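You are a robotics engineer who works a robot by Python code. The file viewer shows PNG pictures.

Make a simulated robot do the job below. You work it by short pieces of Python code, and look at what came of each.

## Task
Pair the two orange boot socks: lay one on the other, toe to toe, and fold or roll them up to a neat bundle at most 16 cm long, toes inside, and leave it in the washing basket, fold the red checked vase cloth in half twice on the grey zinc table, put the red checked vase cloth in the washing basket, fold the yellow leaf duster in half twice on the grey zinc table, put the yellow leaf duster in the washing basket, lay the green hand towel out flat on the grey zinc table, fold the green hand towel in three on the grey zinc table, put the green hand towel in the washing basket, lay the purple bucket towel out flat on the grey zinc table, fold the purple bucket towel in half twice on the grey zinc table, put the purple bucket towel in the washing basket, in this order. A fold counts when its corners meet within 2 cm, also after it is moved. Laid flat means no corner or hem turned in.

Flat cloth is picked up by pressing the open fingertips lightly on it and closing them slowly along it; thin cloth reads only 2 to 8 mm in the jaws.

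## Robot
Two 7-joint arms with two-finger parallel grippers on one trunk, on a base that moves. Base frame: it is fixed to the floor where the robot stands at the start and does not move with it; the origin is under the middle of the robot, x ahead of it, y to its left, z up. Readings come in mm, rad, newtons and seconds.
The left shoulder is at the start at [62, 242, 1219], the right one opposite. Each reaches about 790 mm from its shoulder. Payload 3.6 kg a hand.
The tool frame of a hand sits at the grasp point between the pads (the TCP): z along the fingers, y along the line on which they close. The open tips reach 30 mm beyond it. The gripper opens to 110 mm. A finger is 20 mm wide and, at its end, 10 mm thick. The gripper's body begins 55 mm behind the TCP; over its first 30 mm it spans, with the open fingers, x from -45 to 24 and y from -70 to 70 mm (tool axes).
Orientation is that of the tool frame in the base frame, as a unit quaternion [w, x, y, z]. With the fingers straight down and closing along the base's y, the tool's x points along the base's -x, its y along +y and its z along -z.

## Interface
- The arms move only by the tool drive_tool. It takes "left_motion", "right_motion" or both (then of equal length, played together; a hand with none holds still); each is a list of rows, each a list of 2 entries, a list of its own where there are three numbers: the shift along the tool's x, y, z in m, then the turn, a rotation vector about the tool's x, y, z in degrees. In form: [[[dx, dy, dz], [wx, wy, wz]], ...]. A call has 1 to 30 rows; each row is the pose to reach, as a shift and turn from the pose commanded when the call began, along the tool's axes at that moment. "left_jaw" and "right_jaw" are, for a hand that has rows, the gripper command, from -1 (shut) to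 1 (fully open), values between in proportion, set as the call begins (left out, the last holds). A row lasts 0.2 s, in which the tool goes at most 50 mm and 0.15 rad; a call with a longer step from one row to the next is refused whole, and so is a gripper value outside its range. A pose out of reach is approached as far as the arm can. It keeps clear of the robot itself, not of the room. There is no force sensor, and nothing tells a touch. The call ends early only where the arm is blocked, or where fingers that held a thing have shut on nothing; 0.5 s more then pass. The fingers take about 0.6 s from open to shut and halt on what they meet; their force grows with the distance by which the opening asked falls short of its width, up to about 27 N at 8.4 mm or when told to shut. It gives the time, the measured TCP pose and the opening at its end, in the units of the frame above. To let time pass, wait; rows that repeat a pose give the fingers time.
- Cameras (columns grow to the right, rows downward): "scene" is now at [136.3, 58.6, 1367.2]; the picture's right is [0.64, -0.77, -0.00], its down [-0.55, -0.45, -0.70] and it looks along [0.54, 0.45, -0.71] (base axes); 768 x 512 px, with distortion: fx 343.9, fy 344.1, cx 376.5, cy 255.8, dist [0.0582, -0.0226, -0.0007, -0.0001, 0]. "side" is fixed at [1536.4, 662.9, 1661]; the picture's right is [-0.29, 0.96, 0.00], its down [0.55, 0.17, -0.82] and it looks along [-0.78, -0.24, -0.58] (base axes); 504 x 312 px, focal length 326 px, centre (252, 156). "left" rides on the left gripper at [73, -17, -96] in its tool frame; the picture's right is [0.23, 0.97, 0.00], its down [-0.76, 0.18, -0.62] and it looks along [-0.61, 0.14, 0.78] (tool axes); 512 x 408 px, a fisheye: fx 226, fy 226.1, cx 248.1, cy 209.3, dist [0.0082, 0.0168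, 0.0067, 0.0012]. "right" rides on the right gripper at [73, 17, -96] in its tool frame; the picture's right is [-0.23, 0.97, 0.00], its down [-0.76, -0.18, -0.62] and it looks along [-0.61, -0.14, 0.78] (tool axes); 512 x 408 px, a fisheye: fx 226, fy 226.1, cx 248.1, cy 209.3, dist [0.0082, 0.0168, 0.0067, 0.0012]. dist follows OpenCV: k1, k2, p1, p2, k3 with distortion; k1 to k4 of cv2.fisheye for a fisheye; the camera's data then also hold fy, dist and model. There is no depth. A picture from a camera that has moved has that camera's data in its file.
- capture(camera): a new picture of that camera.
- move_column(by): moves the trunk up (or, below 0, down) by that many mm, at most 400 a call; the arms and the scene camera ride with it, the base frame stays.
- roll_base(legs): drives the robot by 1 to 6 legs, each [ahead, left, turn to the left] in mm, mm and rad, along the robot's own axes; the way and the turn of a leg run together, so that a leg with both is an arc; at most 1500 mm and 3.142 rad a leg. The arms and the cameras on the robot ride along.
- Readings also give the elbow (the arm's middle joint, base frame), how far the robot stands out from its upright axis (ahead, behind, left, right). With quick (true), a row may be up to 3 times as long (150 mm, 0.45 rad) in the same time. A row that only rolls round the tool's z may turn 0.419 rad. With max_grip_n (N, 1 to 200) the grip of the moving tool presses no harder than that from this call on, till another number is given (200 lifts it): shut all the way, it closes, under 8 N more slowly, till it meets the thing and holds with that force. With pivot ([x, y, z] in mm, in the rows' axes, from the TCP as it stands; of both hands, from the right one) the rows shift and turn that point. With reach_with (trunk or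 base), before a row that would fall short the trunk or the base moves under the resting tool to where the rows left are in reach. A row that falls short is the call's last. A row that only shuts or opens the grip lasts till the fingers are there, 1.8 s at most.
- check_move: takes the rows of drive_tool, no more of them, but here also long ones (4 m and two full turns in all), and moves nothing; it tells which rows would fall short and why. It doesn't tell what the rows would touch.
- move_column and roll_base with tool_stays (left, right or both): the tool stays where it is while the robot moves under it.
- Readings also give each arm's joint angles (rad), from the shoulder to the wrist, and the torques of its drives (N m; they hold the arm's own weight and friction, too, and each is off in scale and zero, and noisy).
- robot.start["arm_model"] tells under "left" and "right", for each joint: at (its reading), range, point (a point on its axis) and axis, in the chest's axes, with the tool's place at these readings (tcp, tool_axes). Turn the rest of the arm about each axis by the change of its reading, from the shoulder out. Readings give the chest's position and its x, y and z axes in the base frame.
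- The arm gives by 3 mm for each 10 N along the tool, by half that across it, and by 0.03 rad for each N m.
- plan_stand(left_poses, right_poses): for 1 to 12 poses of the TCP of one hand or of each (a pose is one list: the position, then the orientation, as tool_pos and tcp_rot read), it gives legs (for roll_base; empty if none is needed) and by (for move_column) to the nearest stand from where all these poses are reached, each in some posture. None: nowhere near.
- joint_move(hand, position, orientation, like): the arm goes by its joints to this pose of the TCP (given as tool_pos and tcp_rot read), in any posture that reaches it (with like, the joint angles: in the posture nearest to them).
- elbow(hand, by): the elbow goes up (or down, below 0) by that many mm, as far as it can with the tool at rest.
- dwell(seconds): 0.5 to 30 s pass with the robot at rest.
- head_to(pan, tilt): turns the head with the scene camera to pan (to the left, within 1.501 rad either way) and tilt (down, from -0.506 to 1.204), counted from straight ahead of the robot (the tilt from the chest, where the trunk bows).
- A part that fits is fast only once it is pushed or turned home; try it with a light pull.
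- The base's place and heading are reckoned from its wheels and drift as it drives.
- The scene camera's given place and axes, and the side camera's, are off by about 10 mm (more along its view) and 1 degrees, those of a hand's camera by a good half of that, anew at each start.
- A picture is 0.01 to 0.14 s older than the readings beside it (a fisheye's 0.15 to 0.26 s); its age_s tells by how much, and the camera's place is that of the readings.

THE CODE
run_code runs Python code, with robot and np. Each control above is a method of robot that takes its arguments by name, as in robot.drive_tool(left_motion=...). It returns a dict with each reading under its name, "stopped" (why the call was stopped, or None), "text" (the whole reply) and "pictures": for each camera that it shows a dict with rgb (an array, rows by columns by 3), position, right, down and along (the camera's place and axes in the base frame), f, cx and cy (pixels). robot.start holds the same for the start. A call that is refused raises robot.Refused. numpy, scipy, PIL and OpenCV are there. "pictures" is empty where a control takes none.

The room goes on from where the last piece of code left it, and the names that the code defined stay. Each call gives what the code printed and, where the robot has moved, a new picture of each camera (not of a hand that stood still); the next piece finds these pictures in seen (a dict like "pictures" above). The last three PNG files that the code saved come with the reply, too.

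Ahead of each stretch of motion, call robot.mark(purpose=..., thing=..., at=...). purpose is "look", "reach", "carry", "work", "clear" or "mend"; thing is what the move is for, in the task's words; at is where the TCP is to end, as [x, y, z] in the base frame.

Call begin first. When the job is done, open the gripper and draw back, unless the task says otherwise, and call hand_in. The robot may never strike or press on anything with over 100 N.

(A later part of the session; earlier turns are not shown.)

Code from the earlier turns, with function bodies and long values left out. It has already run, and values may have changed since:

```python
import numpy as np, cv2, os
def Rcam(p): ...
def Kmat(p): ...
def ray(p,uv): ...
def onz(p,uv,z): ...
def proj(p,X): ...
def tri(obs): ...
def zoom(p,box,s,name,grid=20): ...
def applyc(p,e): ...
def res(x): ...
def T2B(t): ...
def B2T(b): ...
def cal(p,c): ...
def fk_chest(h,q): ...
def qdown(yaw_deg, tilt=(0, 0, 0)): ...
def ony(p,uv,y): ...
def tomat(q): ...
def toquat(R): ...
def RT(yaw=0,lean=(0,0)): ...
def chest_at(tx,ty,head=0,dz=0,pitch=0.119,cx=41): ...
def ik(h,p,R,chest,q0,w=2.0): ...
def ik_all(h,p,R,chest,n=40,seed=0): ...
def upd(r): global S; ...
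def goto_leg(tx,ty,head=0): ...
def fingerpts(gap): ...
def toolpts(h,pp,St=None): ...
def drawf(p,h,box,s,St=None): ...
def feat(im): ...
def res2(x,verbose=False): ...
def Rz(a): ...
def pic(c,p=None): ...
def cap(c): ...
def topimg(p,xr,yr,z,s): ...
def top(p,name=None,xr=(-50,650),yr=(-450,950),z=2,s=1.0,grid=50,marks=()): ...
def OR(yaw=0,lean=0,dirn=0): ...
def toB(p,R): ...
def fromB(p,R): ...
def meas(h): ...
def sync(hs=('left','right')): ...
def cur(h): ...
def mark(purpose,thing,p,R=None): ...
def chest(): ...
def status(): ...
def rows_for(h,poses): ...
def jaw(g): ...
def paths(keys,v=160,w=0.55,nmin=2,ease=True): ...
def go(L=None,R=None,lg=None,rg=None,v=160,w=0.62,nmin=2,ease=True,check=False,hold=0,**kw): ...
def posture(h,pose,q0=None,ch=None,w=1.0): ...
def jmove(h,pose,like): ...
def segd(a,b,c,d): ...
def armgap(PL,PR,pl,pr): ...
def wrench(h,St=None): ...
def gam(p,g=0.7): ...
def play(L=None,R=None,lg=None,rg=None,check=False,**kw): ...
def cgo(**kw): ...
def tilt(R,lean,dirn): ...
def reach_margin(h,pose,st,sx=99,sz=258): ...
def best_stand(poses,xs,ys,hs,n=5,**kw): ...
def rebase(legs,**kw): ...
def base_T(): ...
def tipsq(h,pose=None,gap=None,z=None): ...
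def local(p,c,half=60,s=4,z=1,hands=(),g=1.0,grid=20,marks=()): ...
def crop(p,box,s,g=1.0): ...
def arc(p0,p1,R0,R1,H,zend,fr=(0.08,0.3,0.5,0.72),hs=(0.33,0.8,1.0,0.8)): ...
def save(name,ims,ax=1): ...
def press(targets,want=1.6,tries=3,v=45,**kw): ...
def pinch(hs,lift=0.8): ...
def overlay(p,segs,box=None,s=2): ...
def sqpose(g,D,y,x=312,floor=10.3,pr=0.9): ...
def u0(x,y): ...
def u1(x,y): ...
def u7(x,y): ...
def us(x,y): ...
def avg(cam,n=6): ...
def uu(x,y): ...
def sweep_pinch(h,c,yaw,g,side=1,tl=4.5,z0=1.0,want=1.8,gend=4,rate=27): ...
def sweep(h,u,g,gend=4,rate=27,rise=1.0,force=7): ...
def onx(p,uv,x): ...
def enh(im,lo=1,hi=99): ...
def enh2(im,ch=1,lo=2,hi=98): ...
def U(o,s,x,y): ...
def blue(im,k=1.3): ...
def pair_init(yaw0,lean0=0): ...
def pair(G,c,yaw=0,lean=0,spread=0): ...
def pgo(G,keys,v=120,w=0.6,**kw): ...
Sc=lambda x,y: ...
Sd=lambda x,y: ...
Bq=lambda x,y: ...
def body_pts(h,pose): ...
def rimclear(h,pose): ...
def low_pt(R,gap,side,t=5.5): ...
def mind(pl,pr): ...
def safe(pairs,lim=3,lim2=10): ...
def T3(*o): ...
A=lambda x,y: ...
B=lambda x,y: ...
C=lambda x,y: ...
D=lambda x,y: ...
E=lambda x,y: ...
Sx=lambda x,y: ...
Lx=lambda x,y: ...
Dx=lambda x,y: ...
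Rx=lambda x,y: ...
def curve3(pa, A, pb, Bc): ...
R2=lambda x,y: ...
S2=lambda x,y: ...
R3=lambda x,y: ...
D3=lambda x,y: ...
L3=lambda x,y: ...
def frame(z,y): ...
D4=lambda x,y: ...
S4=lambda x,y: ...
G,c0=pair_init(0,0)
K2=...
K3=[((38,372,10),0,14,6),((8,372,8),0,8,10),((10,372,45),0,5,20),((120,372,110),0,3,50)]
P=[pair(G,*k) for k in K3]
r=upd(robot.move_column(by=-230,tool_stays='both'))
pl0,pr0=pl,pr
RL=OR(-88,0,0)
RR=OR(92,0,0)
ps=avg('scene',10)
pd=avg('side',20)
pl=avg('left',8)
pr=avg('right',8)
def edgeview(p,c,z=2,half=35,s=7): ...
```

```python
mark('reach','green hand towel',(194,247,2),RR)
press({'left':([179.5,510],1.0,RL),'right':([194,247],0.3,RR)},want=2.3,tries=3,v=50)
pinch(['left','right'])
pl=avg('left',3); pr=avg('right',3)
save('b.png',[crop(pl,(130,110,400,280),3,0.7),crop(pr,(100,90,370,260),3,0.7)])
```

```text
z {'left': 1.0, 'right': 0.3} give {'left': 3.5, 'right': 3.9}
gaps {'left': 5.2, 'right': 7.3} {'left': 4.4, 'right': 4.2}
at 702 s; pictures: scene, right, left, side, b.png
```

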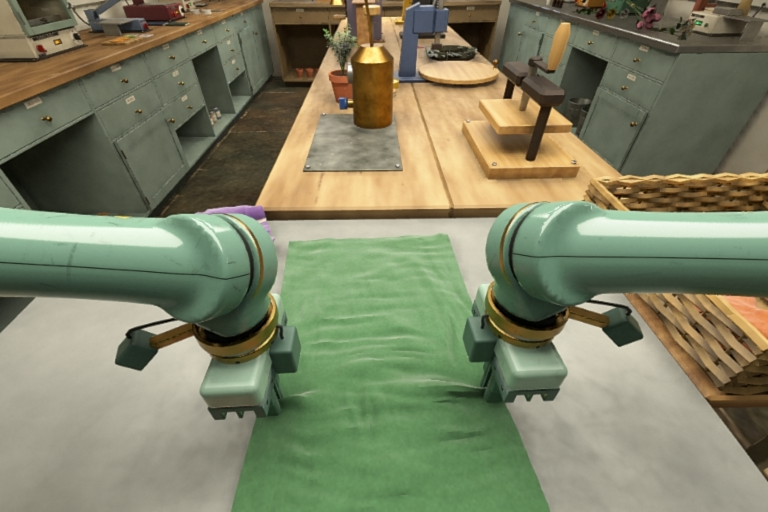

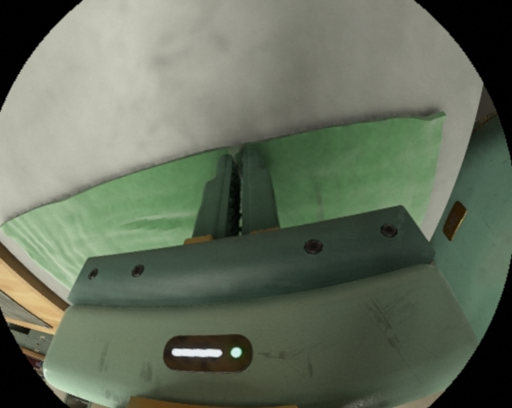

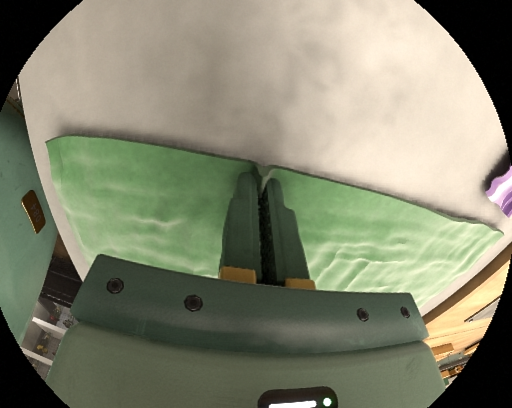

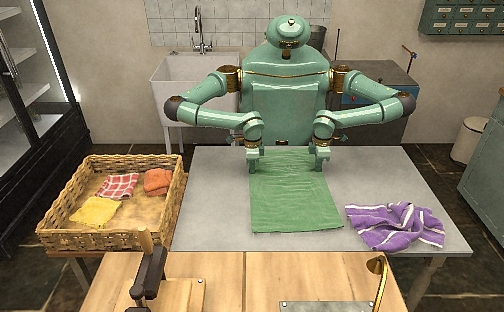

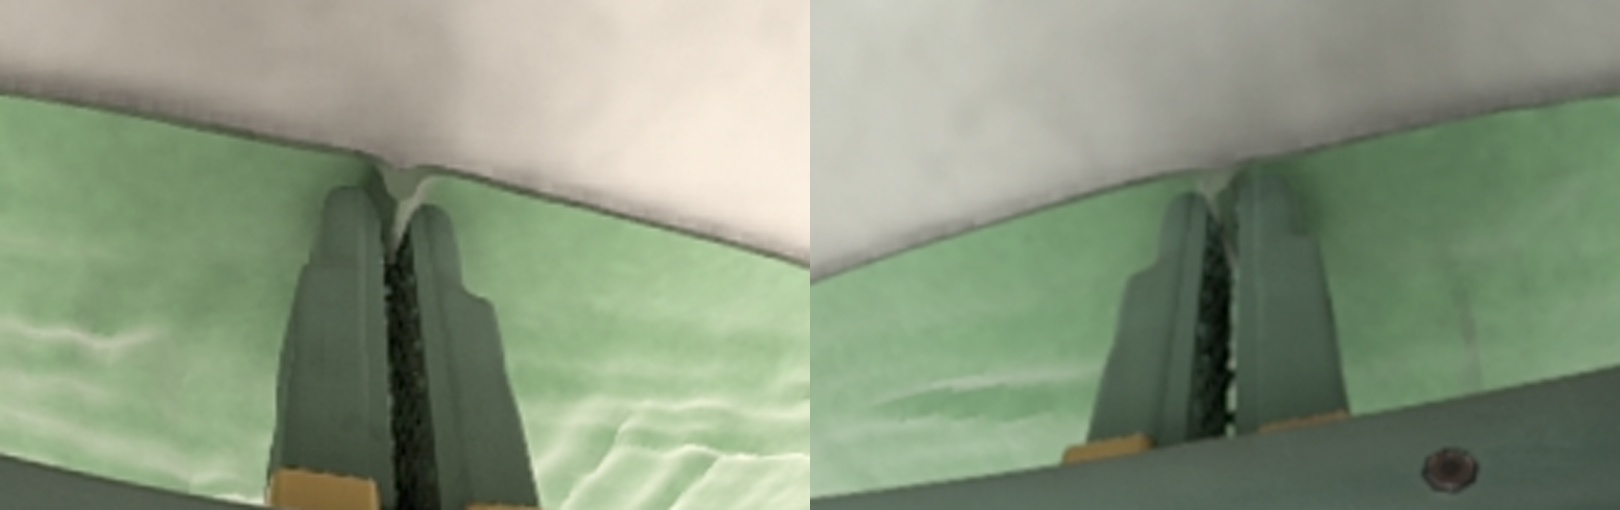

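```python
sync(); G,c0=pair_init(3,0); print(c0,G['d'])
ax=np.array([np.cos(np.radians(2.8)),np.sin(np.radians(2.8)),0])
def along(x,z): return np.r_[(c0+ax*(x-c0[0]))[:2],z]
K=[(along(195,55),3,0,1),(along(245,130),3,3,2),(along(318,182),3,8,2)]
mark('work','green hand towel',*pair(G,*K[-1])[1])
pgo(G,K,v=130,w=0.5)
status()
ps=avg('scene',3); pl=avg('left',3); pr=avg('right',3)
save('b.png',[crop(pl,(150,40,400,240),3,0.7),crop(pr,(100,30,350,230),3,0.7)])
```

```text
[186.84962819 378.82003791   4.55015002] [ -0.46088562 131.22130483   0.05009   ]
left tip [310.3 517.7 180.2] err [-0.1  0.5 -1.9] rot [ 0.2  0.1 -0. ] gap 4.2 q [ 2.16  0.53 -1.64  1.64  2.42 -1.97  0.22] tau [14.3  0.3  4.8 -2.1 -0.2 -0.   0.1] el [129. 761. 362.]
right tip [325.5 252.9 178.2] err [ 0.3 -0.3 -3.8] rot [-0.2  0.5  0.3] gap 4.2 q [ 2.07  0.51 -1.53  1.57  2.41 -2.07  0.15] tau [15.   0.1  7.3 -1.7 -0.4 -0.   0. ] el [137.  16. 340.]
at 706 s; pictures: scene, right, left, side, b.png
```

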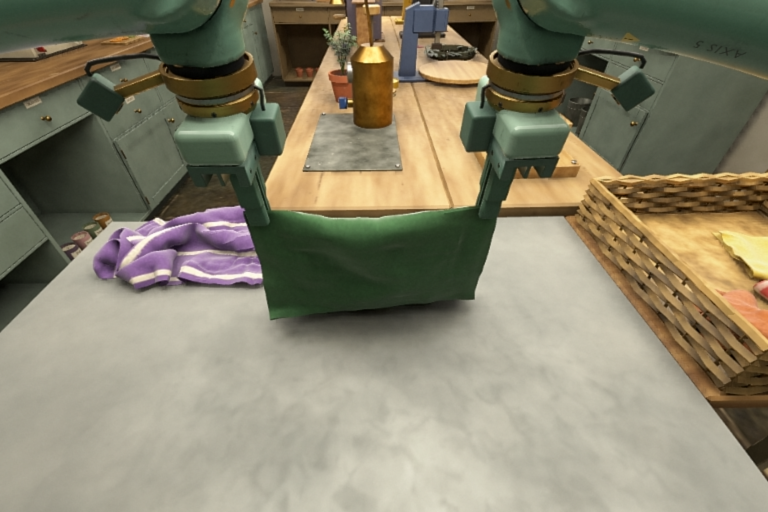

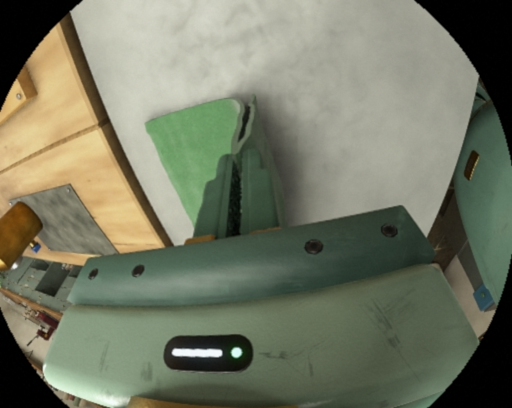

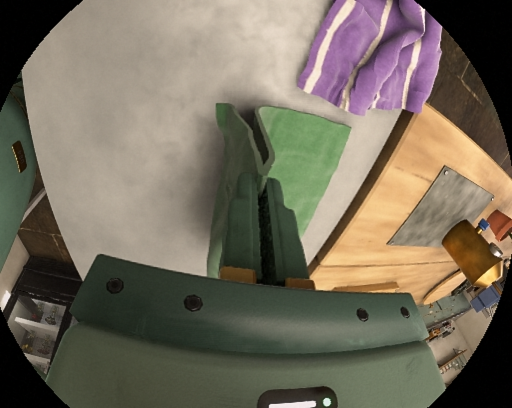

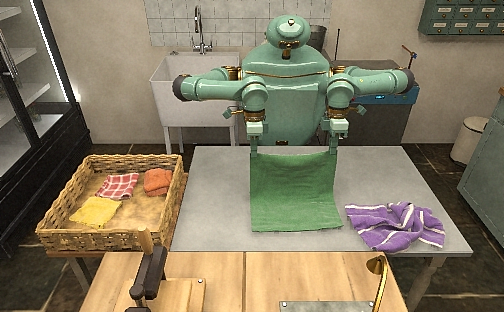

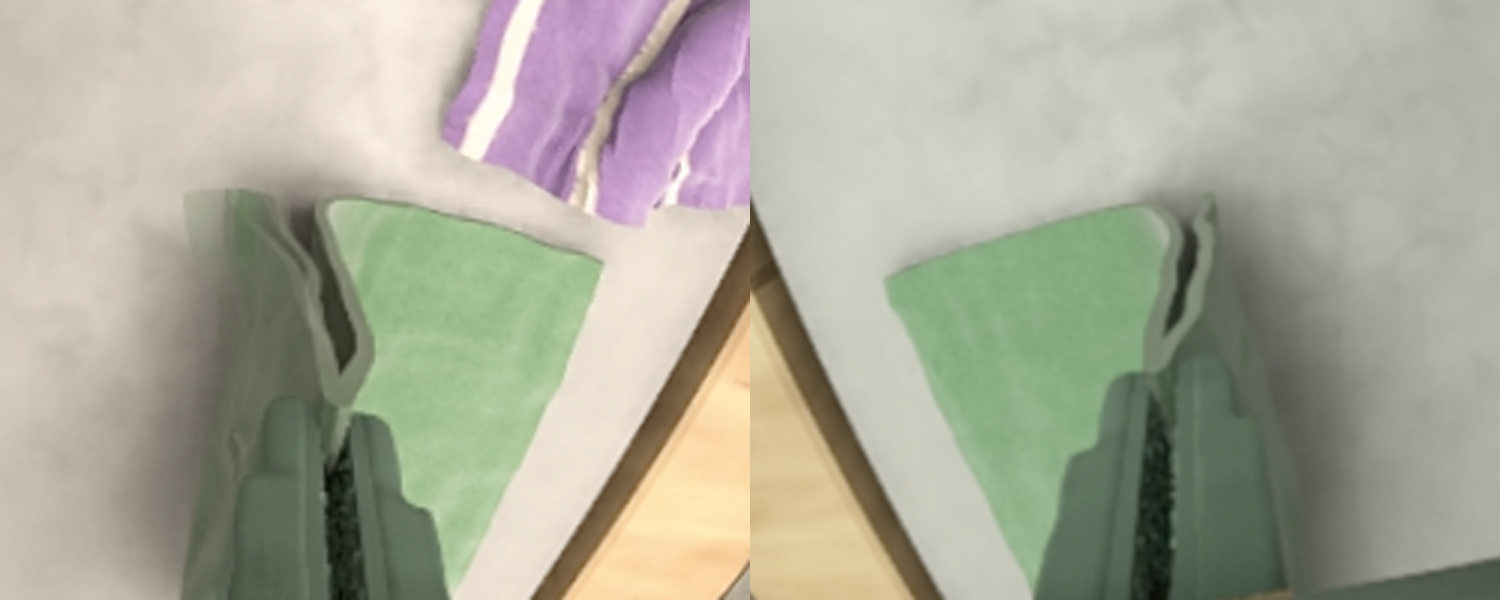

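```python
sync(); ps=avg('scene',3); pl=avg('left',3); pr=avg('right',3)
save('b.png',[crop(pl,(195,85,275,145),8,0.7),crop(pr,(215,80,295,140),8,0.7)])
save('a.png',[crop(ps,(255,280,490,335),6,0.6)])
```

```text
at 707 s; pictures: b.png, a.png
```

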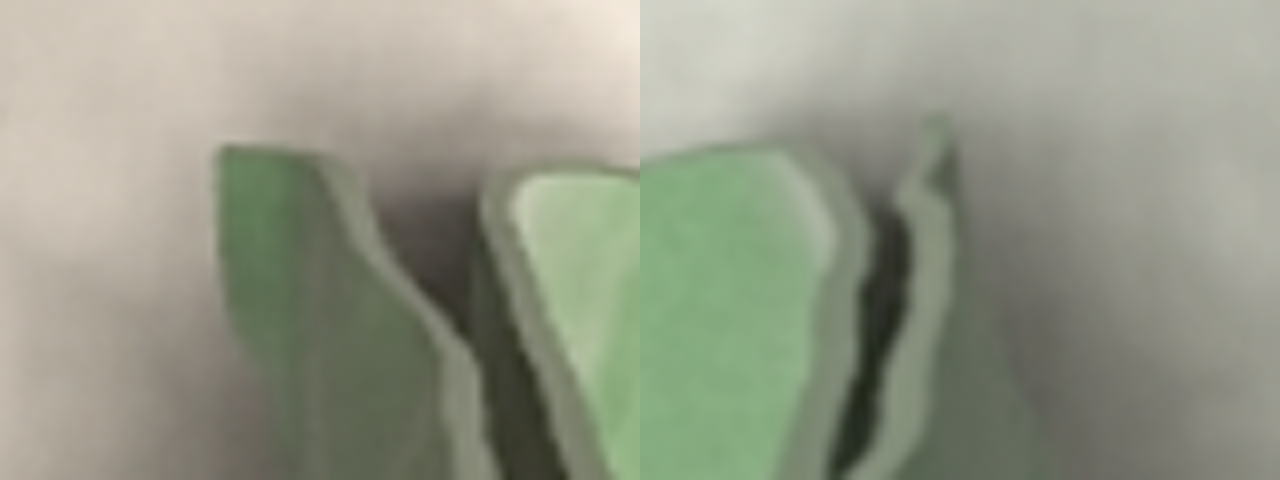

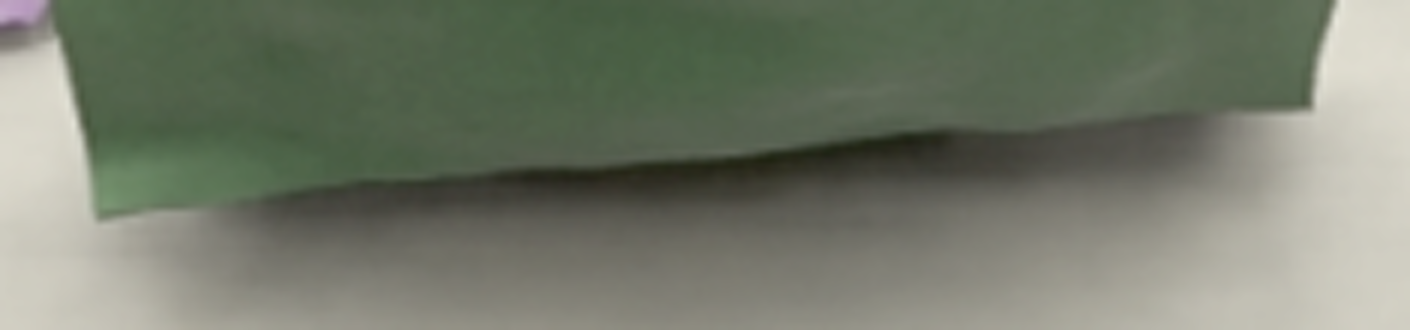

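```python
print(T3((pl,U((195,85),8,218,147)),(ps,U((255,280),6,98,219))),T3((pr,U((215,80),8,940-640,118)),(ps,U((255,280),6,1313,108))))
print(meas('left')[0].round(1),meas('right')[0].round(1))
```

```text
(array([291.7, 530.2,  28.7]), array([0.6, 0.6])) (array([333.5, 237.7,  16.5]), array([0.8, 0.8]))
[310.3 517.7 180.2] [325.5 252.9 178.2]
at 707 s; pictures: none, as the robot has not moved
```

```python
pd=avg('side',12)
FL=onz(pl,U((150,40),3,603,265),10)[0]; FR=onz(pr,U((100,30),3,137,282),7)[0]; print(FL.round(1),FR.round(1))
def onplane(p,uv,y):
    d=ray(p,uv)[0]; o=np.array(p['position']); return o+d*((y-o[1])/d[1])
LL=[U((150,40),3,*q) for q in [(345,402),(368,355),(355,300),(335,250),(320,212),(330,200),(380,199),(450,212),(520,235),(603,265)]]
RRr=[U((100,30),3,x-750,y) for x,y in [(1152,372),(1152,330),(1168,280),(1178,235),(1162,212),(1140,205),(1060,222),(970,250),(887,282)]]
for p,Q,y0,y1 in ((pl,LL,533,541),(pr,RRr,237,247)):
    X=np.array([onplane(p,q,y0+(y1-y0)*max(0,i-4)/(len(Q)-5)) for i,q in enumerate(Q)]); print(X.round())
save('a.png',[crop(pd,(235,140,360,245),9,0.8)])
```

```text
[481.6 542.7  10. ] [502.7 248.3   7. ]
[[311. 533. 189.]
 [321. 533. 166.]
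 [325. 533. 133.]
 [328. 533.  89.]
 [331. 533.  39.]
 [338. 535.  18.]
 [366. 536.  -6.]
 [406. 538. -18.]
 [441. 539.  -8.]
 [489. 541.  -0.]]
[[324. 237. 191.]
 [328. 237. 170.]
 [330. 237. 136.]
 [335. 237.  88.]
 [348. 237.  46.]
 [364. 240.  10.]
 [406. 242.  -1.]
 [453. 244.   3.]
 [498. 247.  13.]]
at 707 s; pictures: a.png
```

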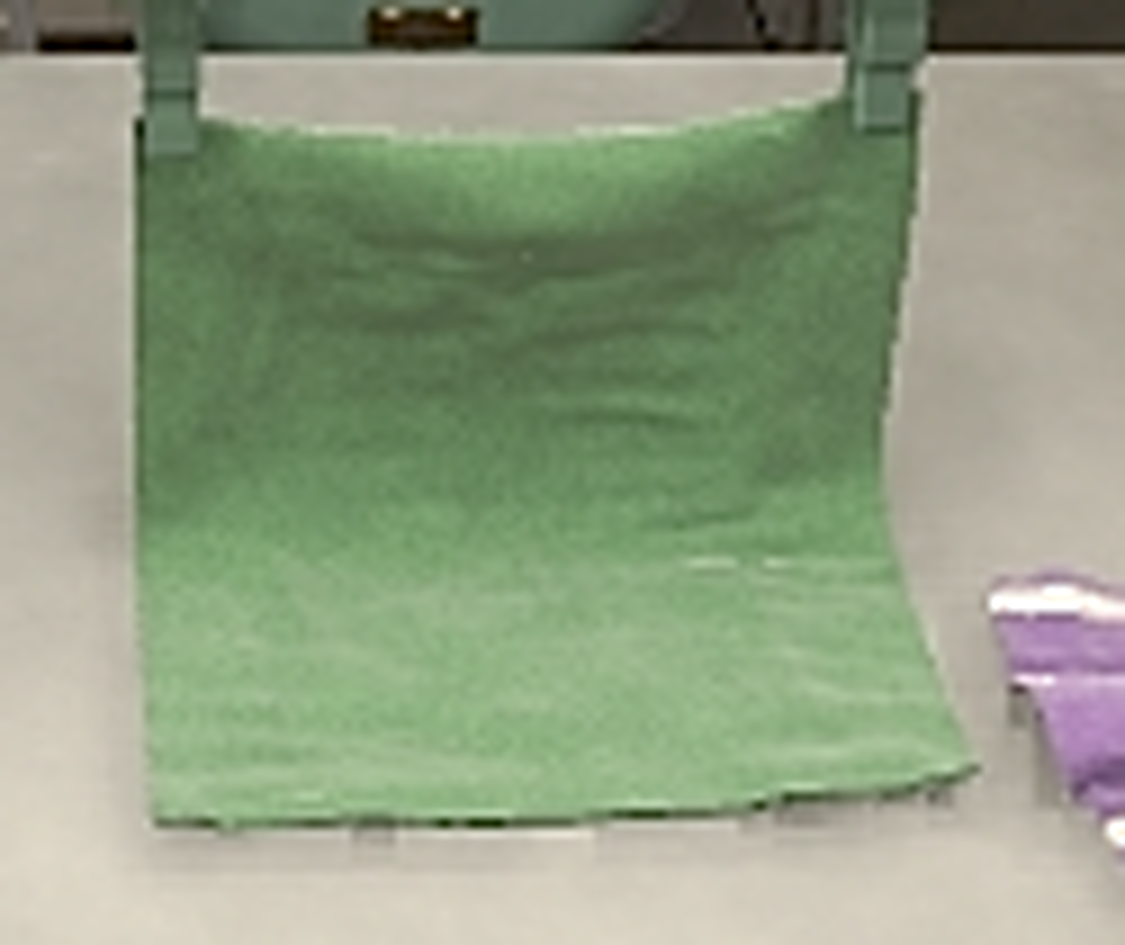

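```python
G,c0=pair_init(3,8); G['d'][2]=0
K=[(along(272,166),3,10,0),(along(222,135),3,12,0),(along(168,80),3,10,0),(along(126,10),3,6,0)]
mark('work','green hand towel',*pair(G,*K[-1])[1])
pgo(G,K,v=110,w=0.5)
status()
ps=avg('scene',3); pl=avg('left',4); pr=avg('right',4)
save('b.png',[crop(pl,(200,110,500,260),5,0.7),crop(pr,(10,90,310,240),5,0.7)],ax=0)
```

```text
left tip [119.3 507.5  10.3] err [ 0.7 -0.8  0.3] rot [ 0.2 -0.3  0.2] gap 4.2 q [ 1.92  0.62 -1.82  2.44  1.92 -1.69  0.8 ] tau [ 9.9 -0.   3.1  1.2 -0.   0.1  0.2] el [134. 787. 288.]
right tip [134.4 244.7   9.2] err [ 0.6  1.2 -0.8] rot [ 0.1 -0.4 -0.3] gap 4.2 q [ 1.78  0.74 -1.7   2.42  1.94 -1.8   0.64] tau [10.4  0.3  5.8  0.4 -0.   0.1 -0.1] el [112. -44. 255.]
at 710 s; pictures: scene, right, left, side, b.png
```

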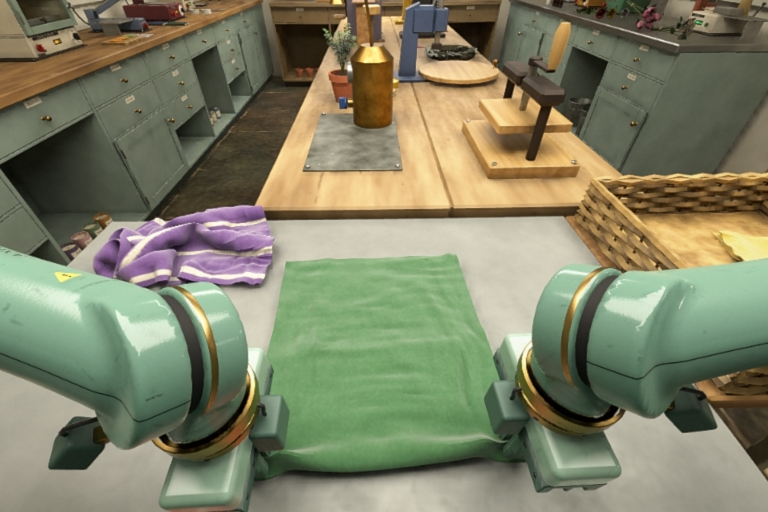

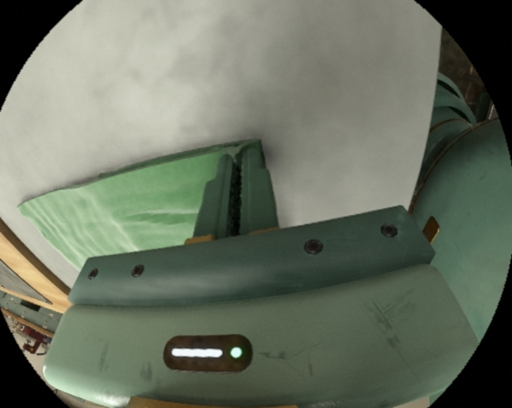

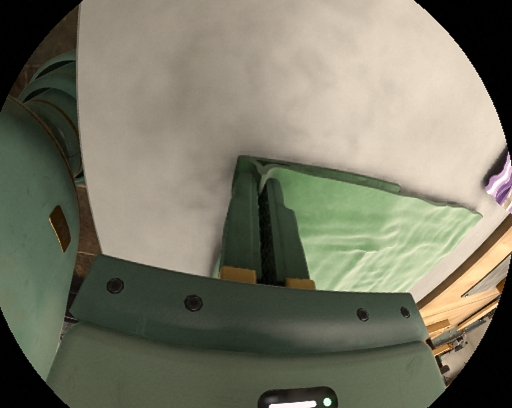

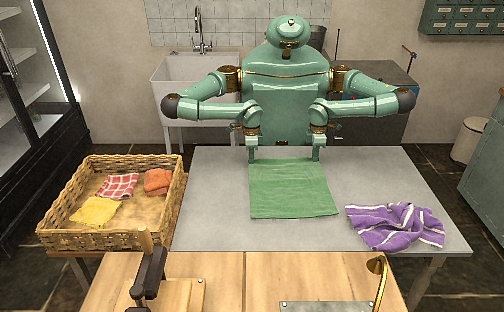

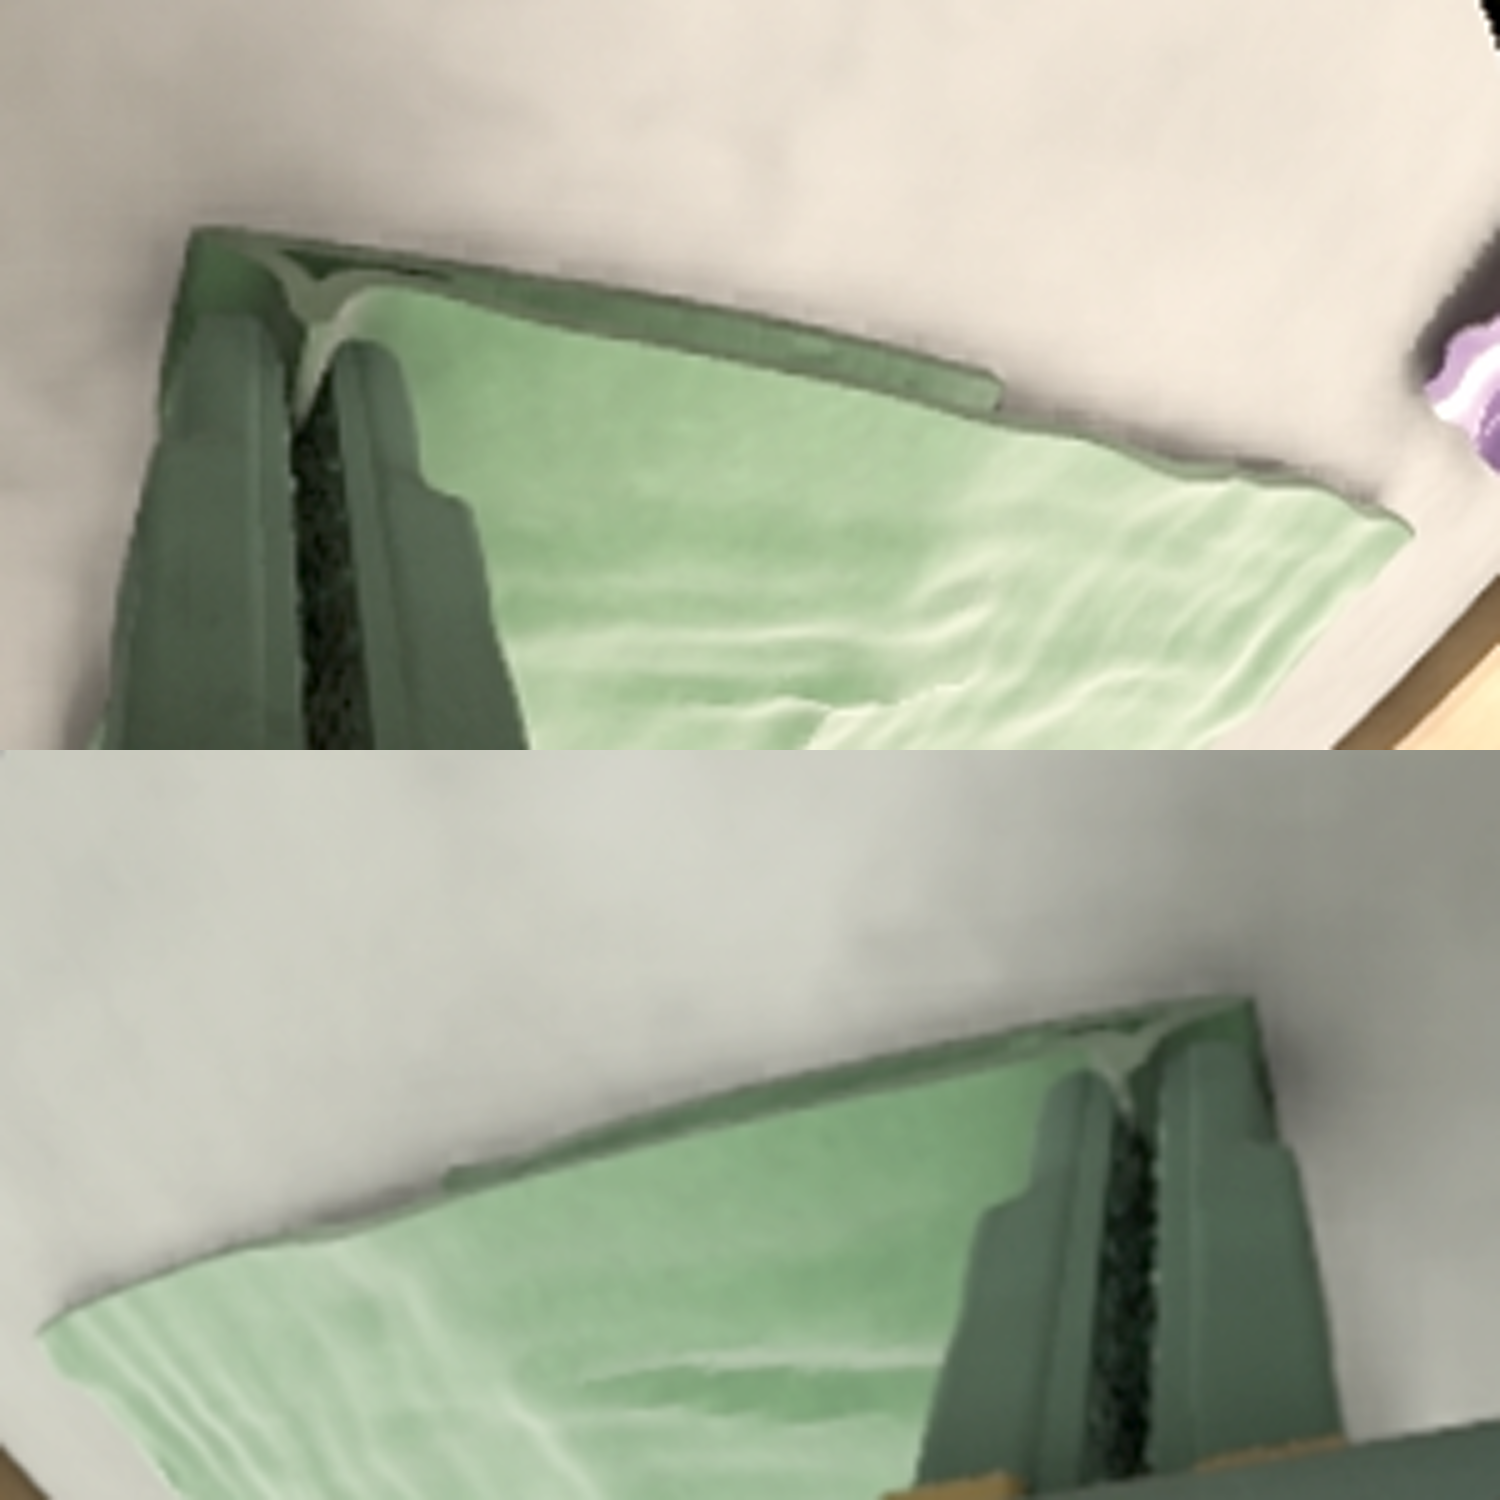

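```python
pd=avg('side',12); ps=avg('scene',6)
a=onz(pl,U((200,110),5,1003,378),3)[0]; b=onz(pr,U((10,90),5,445,1168-750),3)[0]
FL=onz(pl,U((200,110),5,1413,533),10)[0]; FR=onz(pr,U((10,90),5,37,1333-750),7)[0]
print(a.round(1),b.round(1),FL.round(1),FR.round(1),onz(pl,U((200,110),5,195,228),3).round(1),onz(pr,U((10,90),5,1252,998-750),3).round(1))
save('a.png',[top(ps,xr=(80,470),yr=(200,560),s=2.2,z=5,grid=20),top(pd,xr=(80,470),yr=(200,560),s=2.2,z=5,grid=20)])
```

```text
[241.4 533.2   3. ] [257.  232.1   3. ] [431.7 537.2  10. ] [446. 243.   7.] [[106.  523.4   3. ]] [[119.9 230.3   3. ]]
at 710 s; pictures: a.png
```

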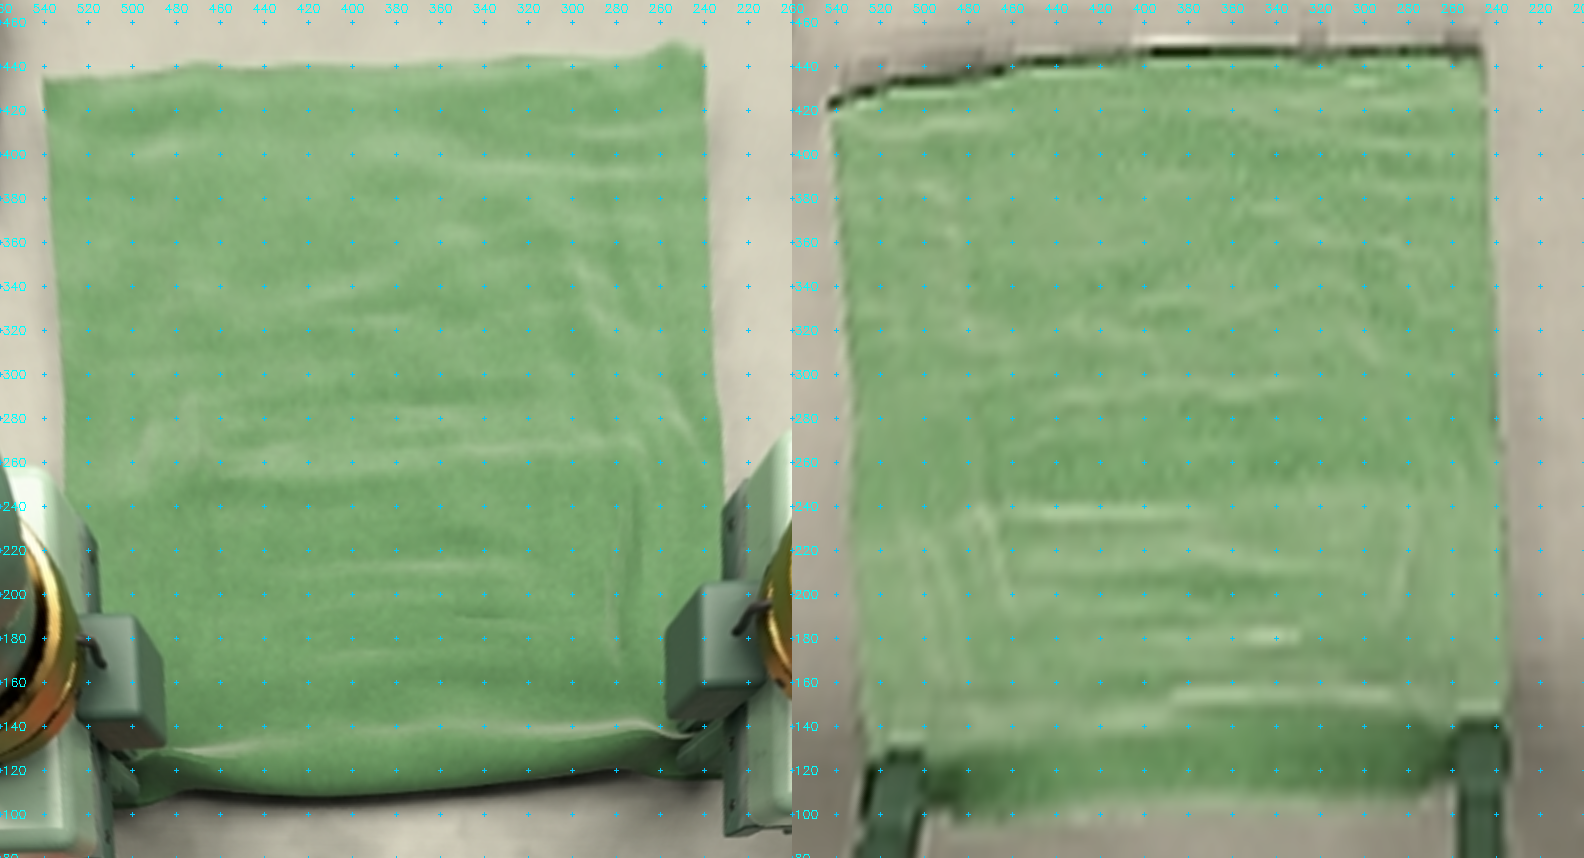

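```python
def gaps(pl,pr,a,b,fl,fr):
    A=onz(pl,a,3)[0]; B=onz(pr,b,3)[0]; F=onz(pl,fl,10)[0]; H=onz(pr,fr,7)[0]; print(A.round(1),B.round(1),F.round(1),H.round(1),'gap',(F[0]+1.5-A[0]).round(1),(H[0]+1-B[0]).round(1))
K=[(along(136,45),3,4,0),(along(146,70),3,2,0),(along(112,68),3,0,0)]
mark('mend','green hand towel',*pair(G,*K[-1])[1])
pgo(G,K,v=70,w=0.5)
status()
pl=avg('left',4); pr=avg('right',4)
save('b.png',[crop(pl,(200,90,500,240),5,0.7),crop(pr,(10,70,310,220),5,0.7)],ax=0)
```

```text
left tip [104.7 507.   67.6] err [ 0.1 -0.7 -0.4] rot [ 0.4 -0.2  0.3] gap 4.2 q [ 2.08  0.64 -1.74  2.41  2.25 -1.69  0.71] tau [ 9.7 -0.2  3.7 -1.3  0.1  0.2  0.1] el [123. 791. 332.]
right tip [120.8 243.9  67.3] err [ 0.9  1.1 -0.7] rot [ 0.4 -0.5 -0.1] gap 4.2 q [ 1.96  0.75 -1.64  2.39  2.27 -1.82  0.59] tau [10.  -0.   5.9 -1.2  0.   0.  -0. ] el [108. -46. 301.]
at 713 s; pictures: scene, right, left, side, b.png
```

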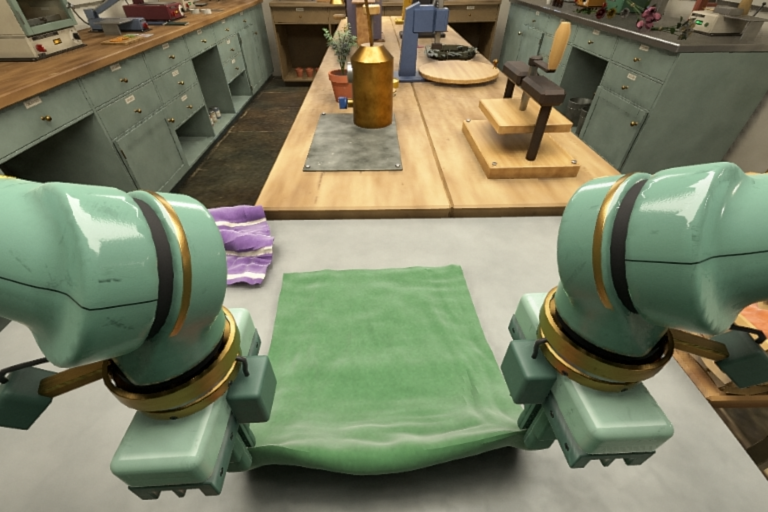

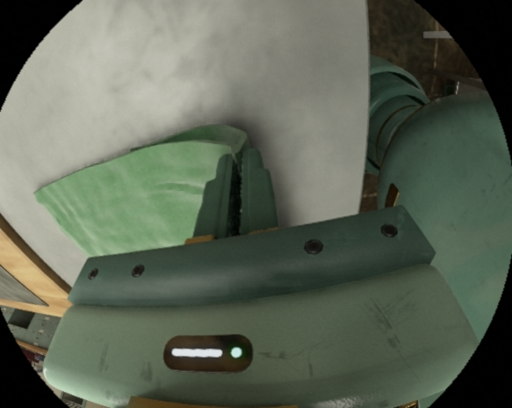

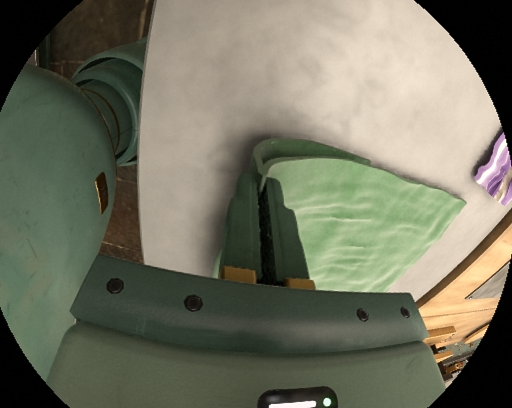

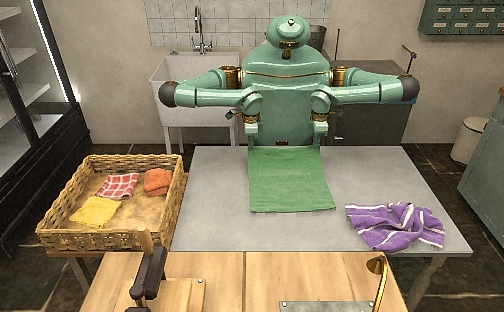

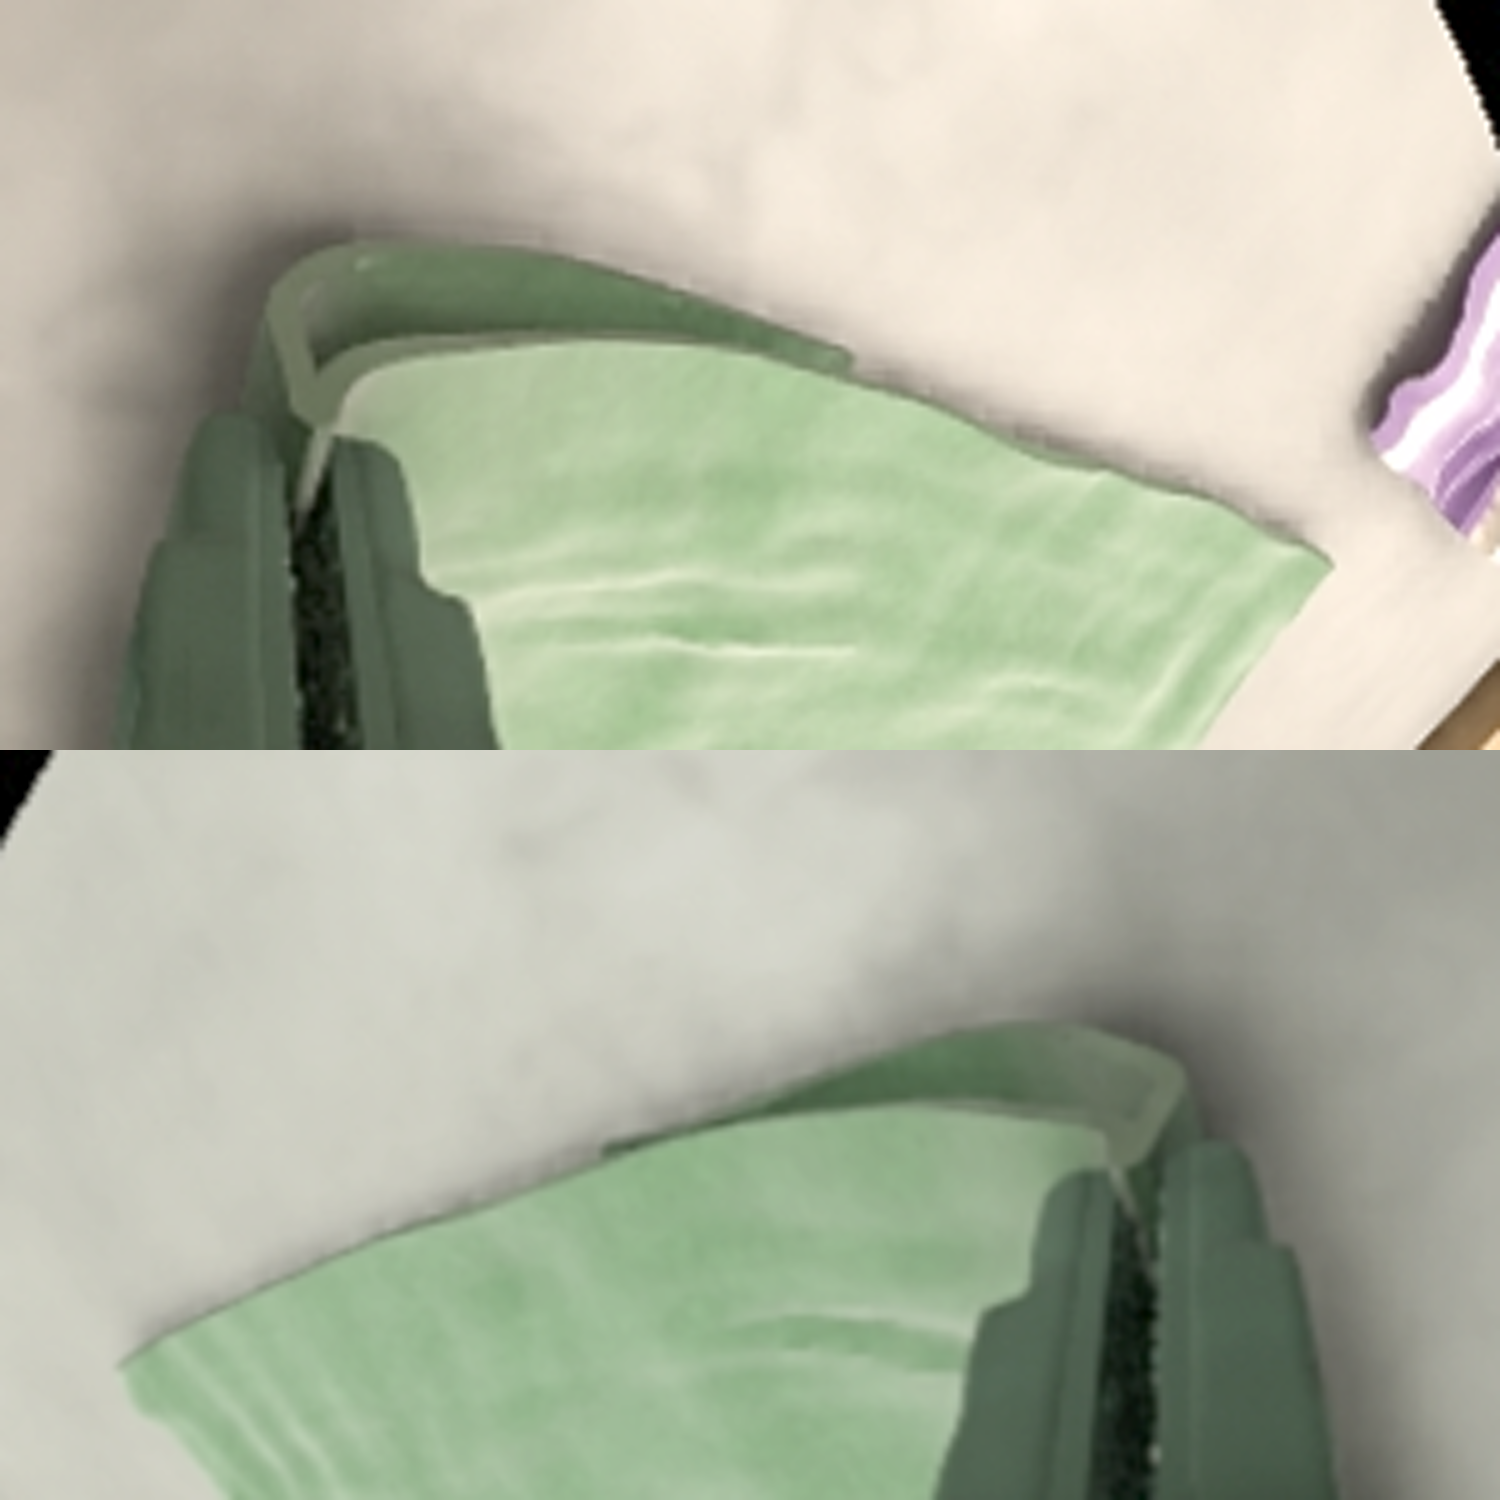

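```python
print(status())
```

```text
left tip [104.7 507.   67.6] err [ 0.1 -0.7 -0.4] rot [ 0.4 -0.2  0.3] gap 4.2 q [ 2.08  0.64 -1.74  2.41  2.25 -1.69  0.71] tau [ 9.7 -0.2  3.7 -1.3  0.1  0.2  0.1] el [123. 791. 332.]
right tip [120.8 243.9  67.3] err [ 0.9  1.1 -0.7] rot [ 0.4 -0.5 -0.1] gap 4.2 q [ 1.96  0.75 -1.64  2.39  2.27 -1.82  0.59] tau [10.  -0.   5.9 -1.2  0.   0.  -0. ] el [108. -46. 301.]
None
at 713 s; pictures: none, as the robot has not moved
```

```python
pl=avg('left'); pr=avg('right'); ps=avg('scene'); pd=avg('side')
save('a.png',[crop(pl,(0,0,512,408),2 if False else 1.6),crop(pr,(0,0,512,408),1.6)],1)
save('b.png',[crop(ps,(0,0,768,512),2)],1)
save('c.png',[crop(pd,(0,0,504,312),3)],1)
```

```text
at 713 s; pictures: a.png, b.png, c.png
```

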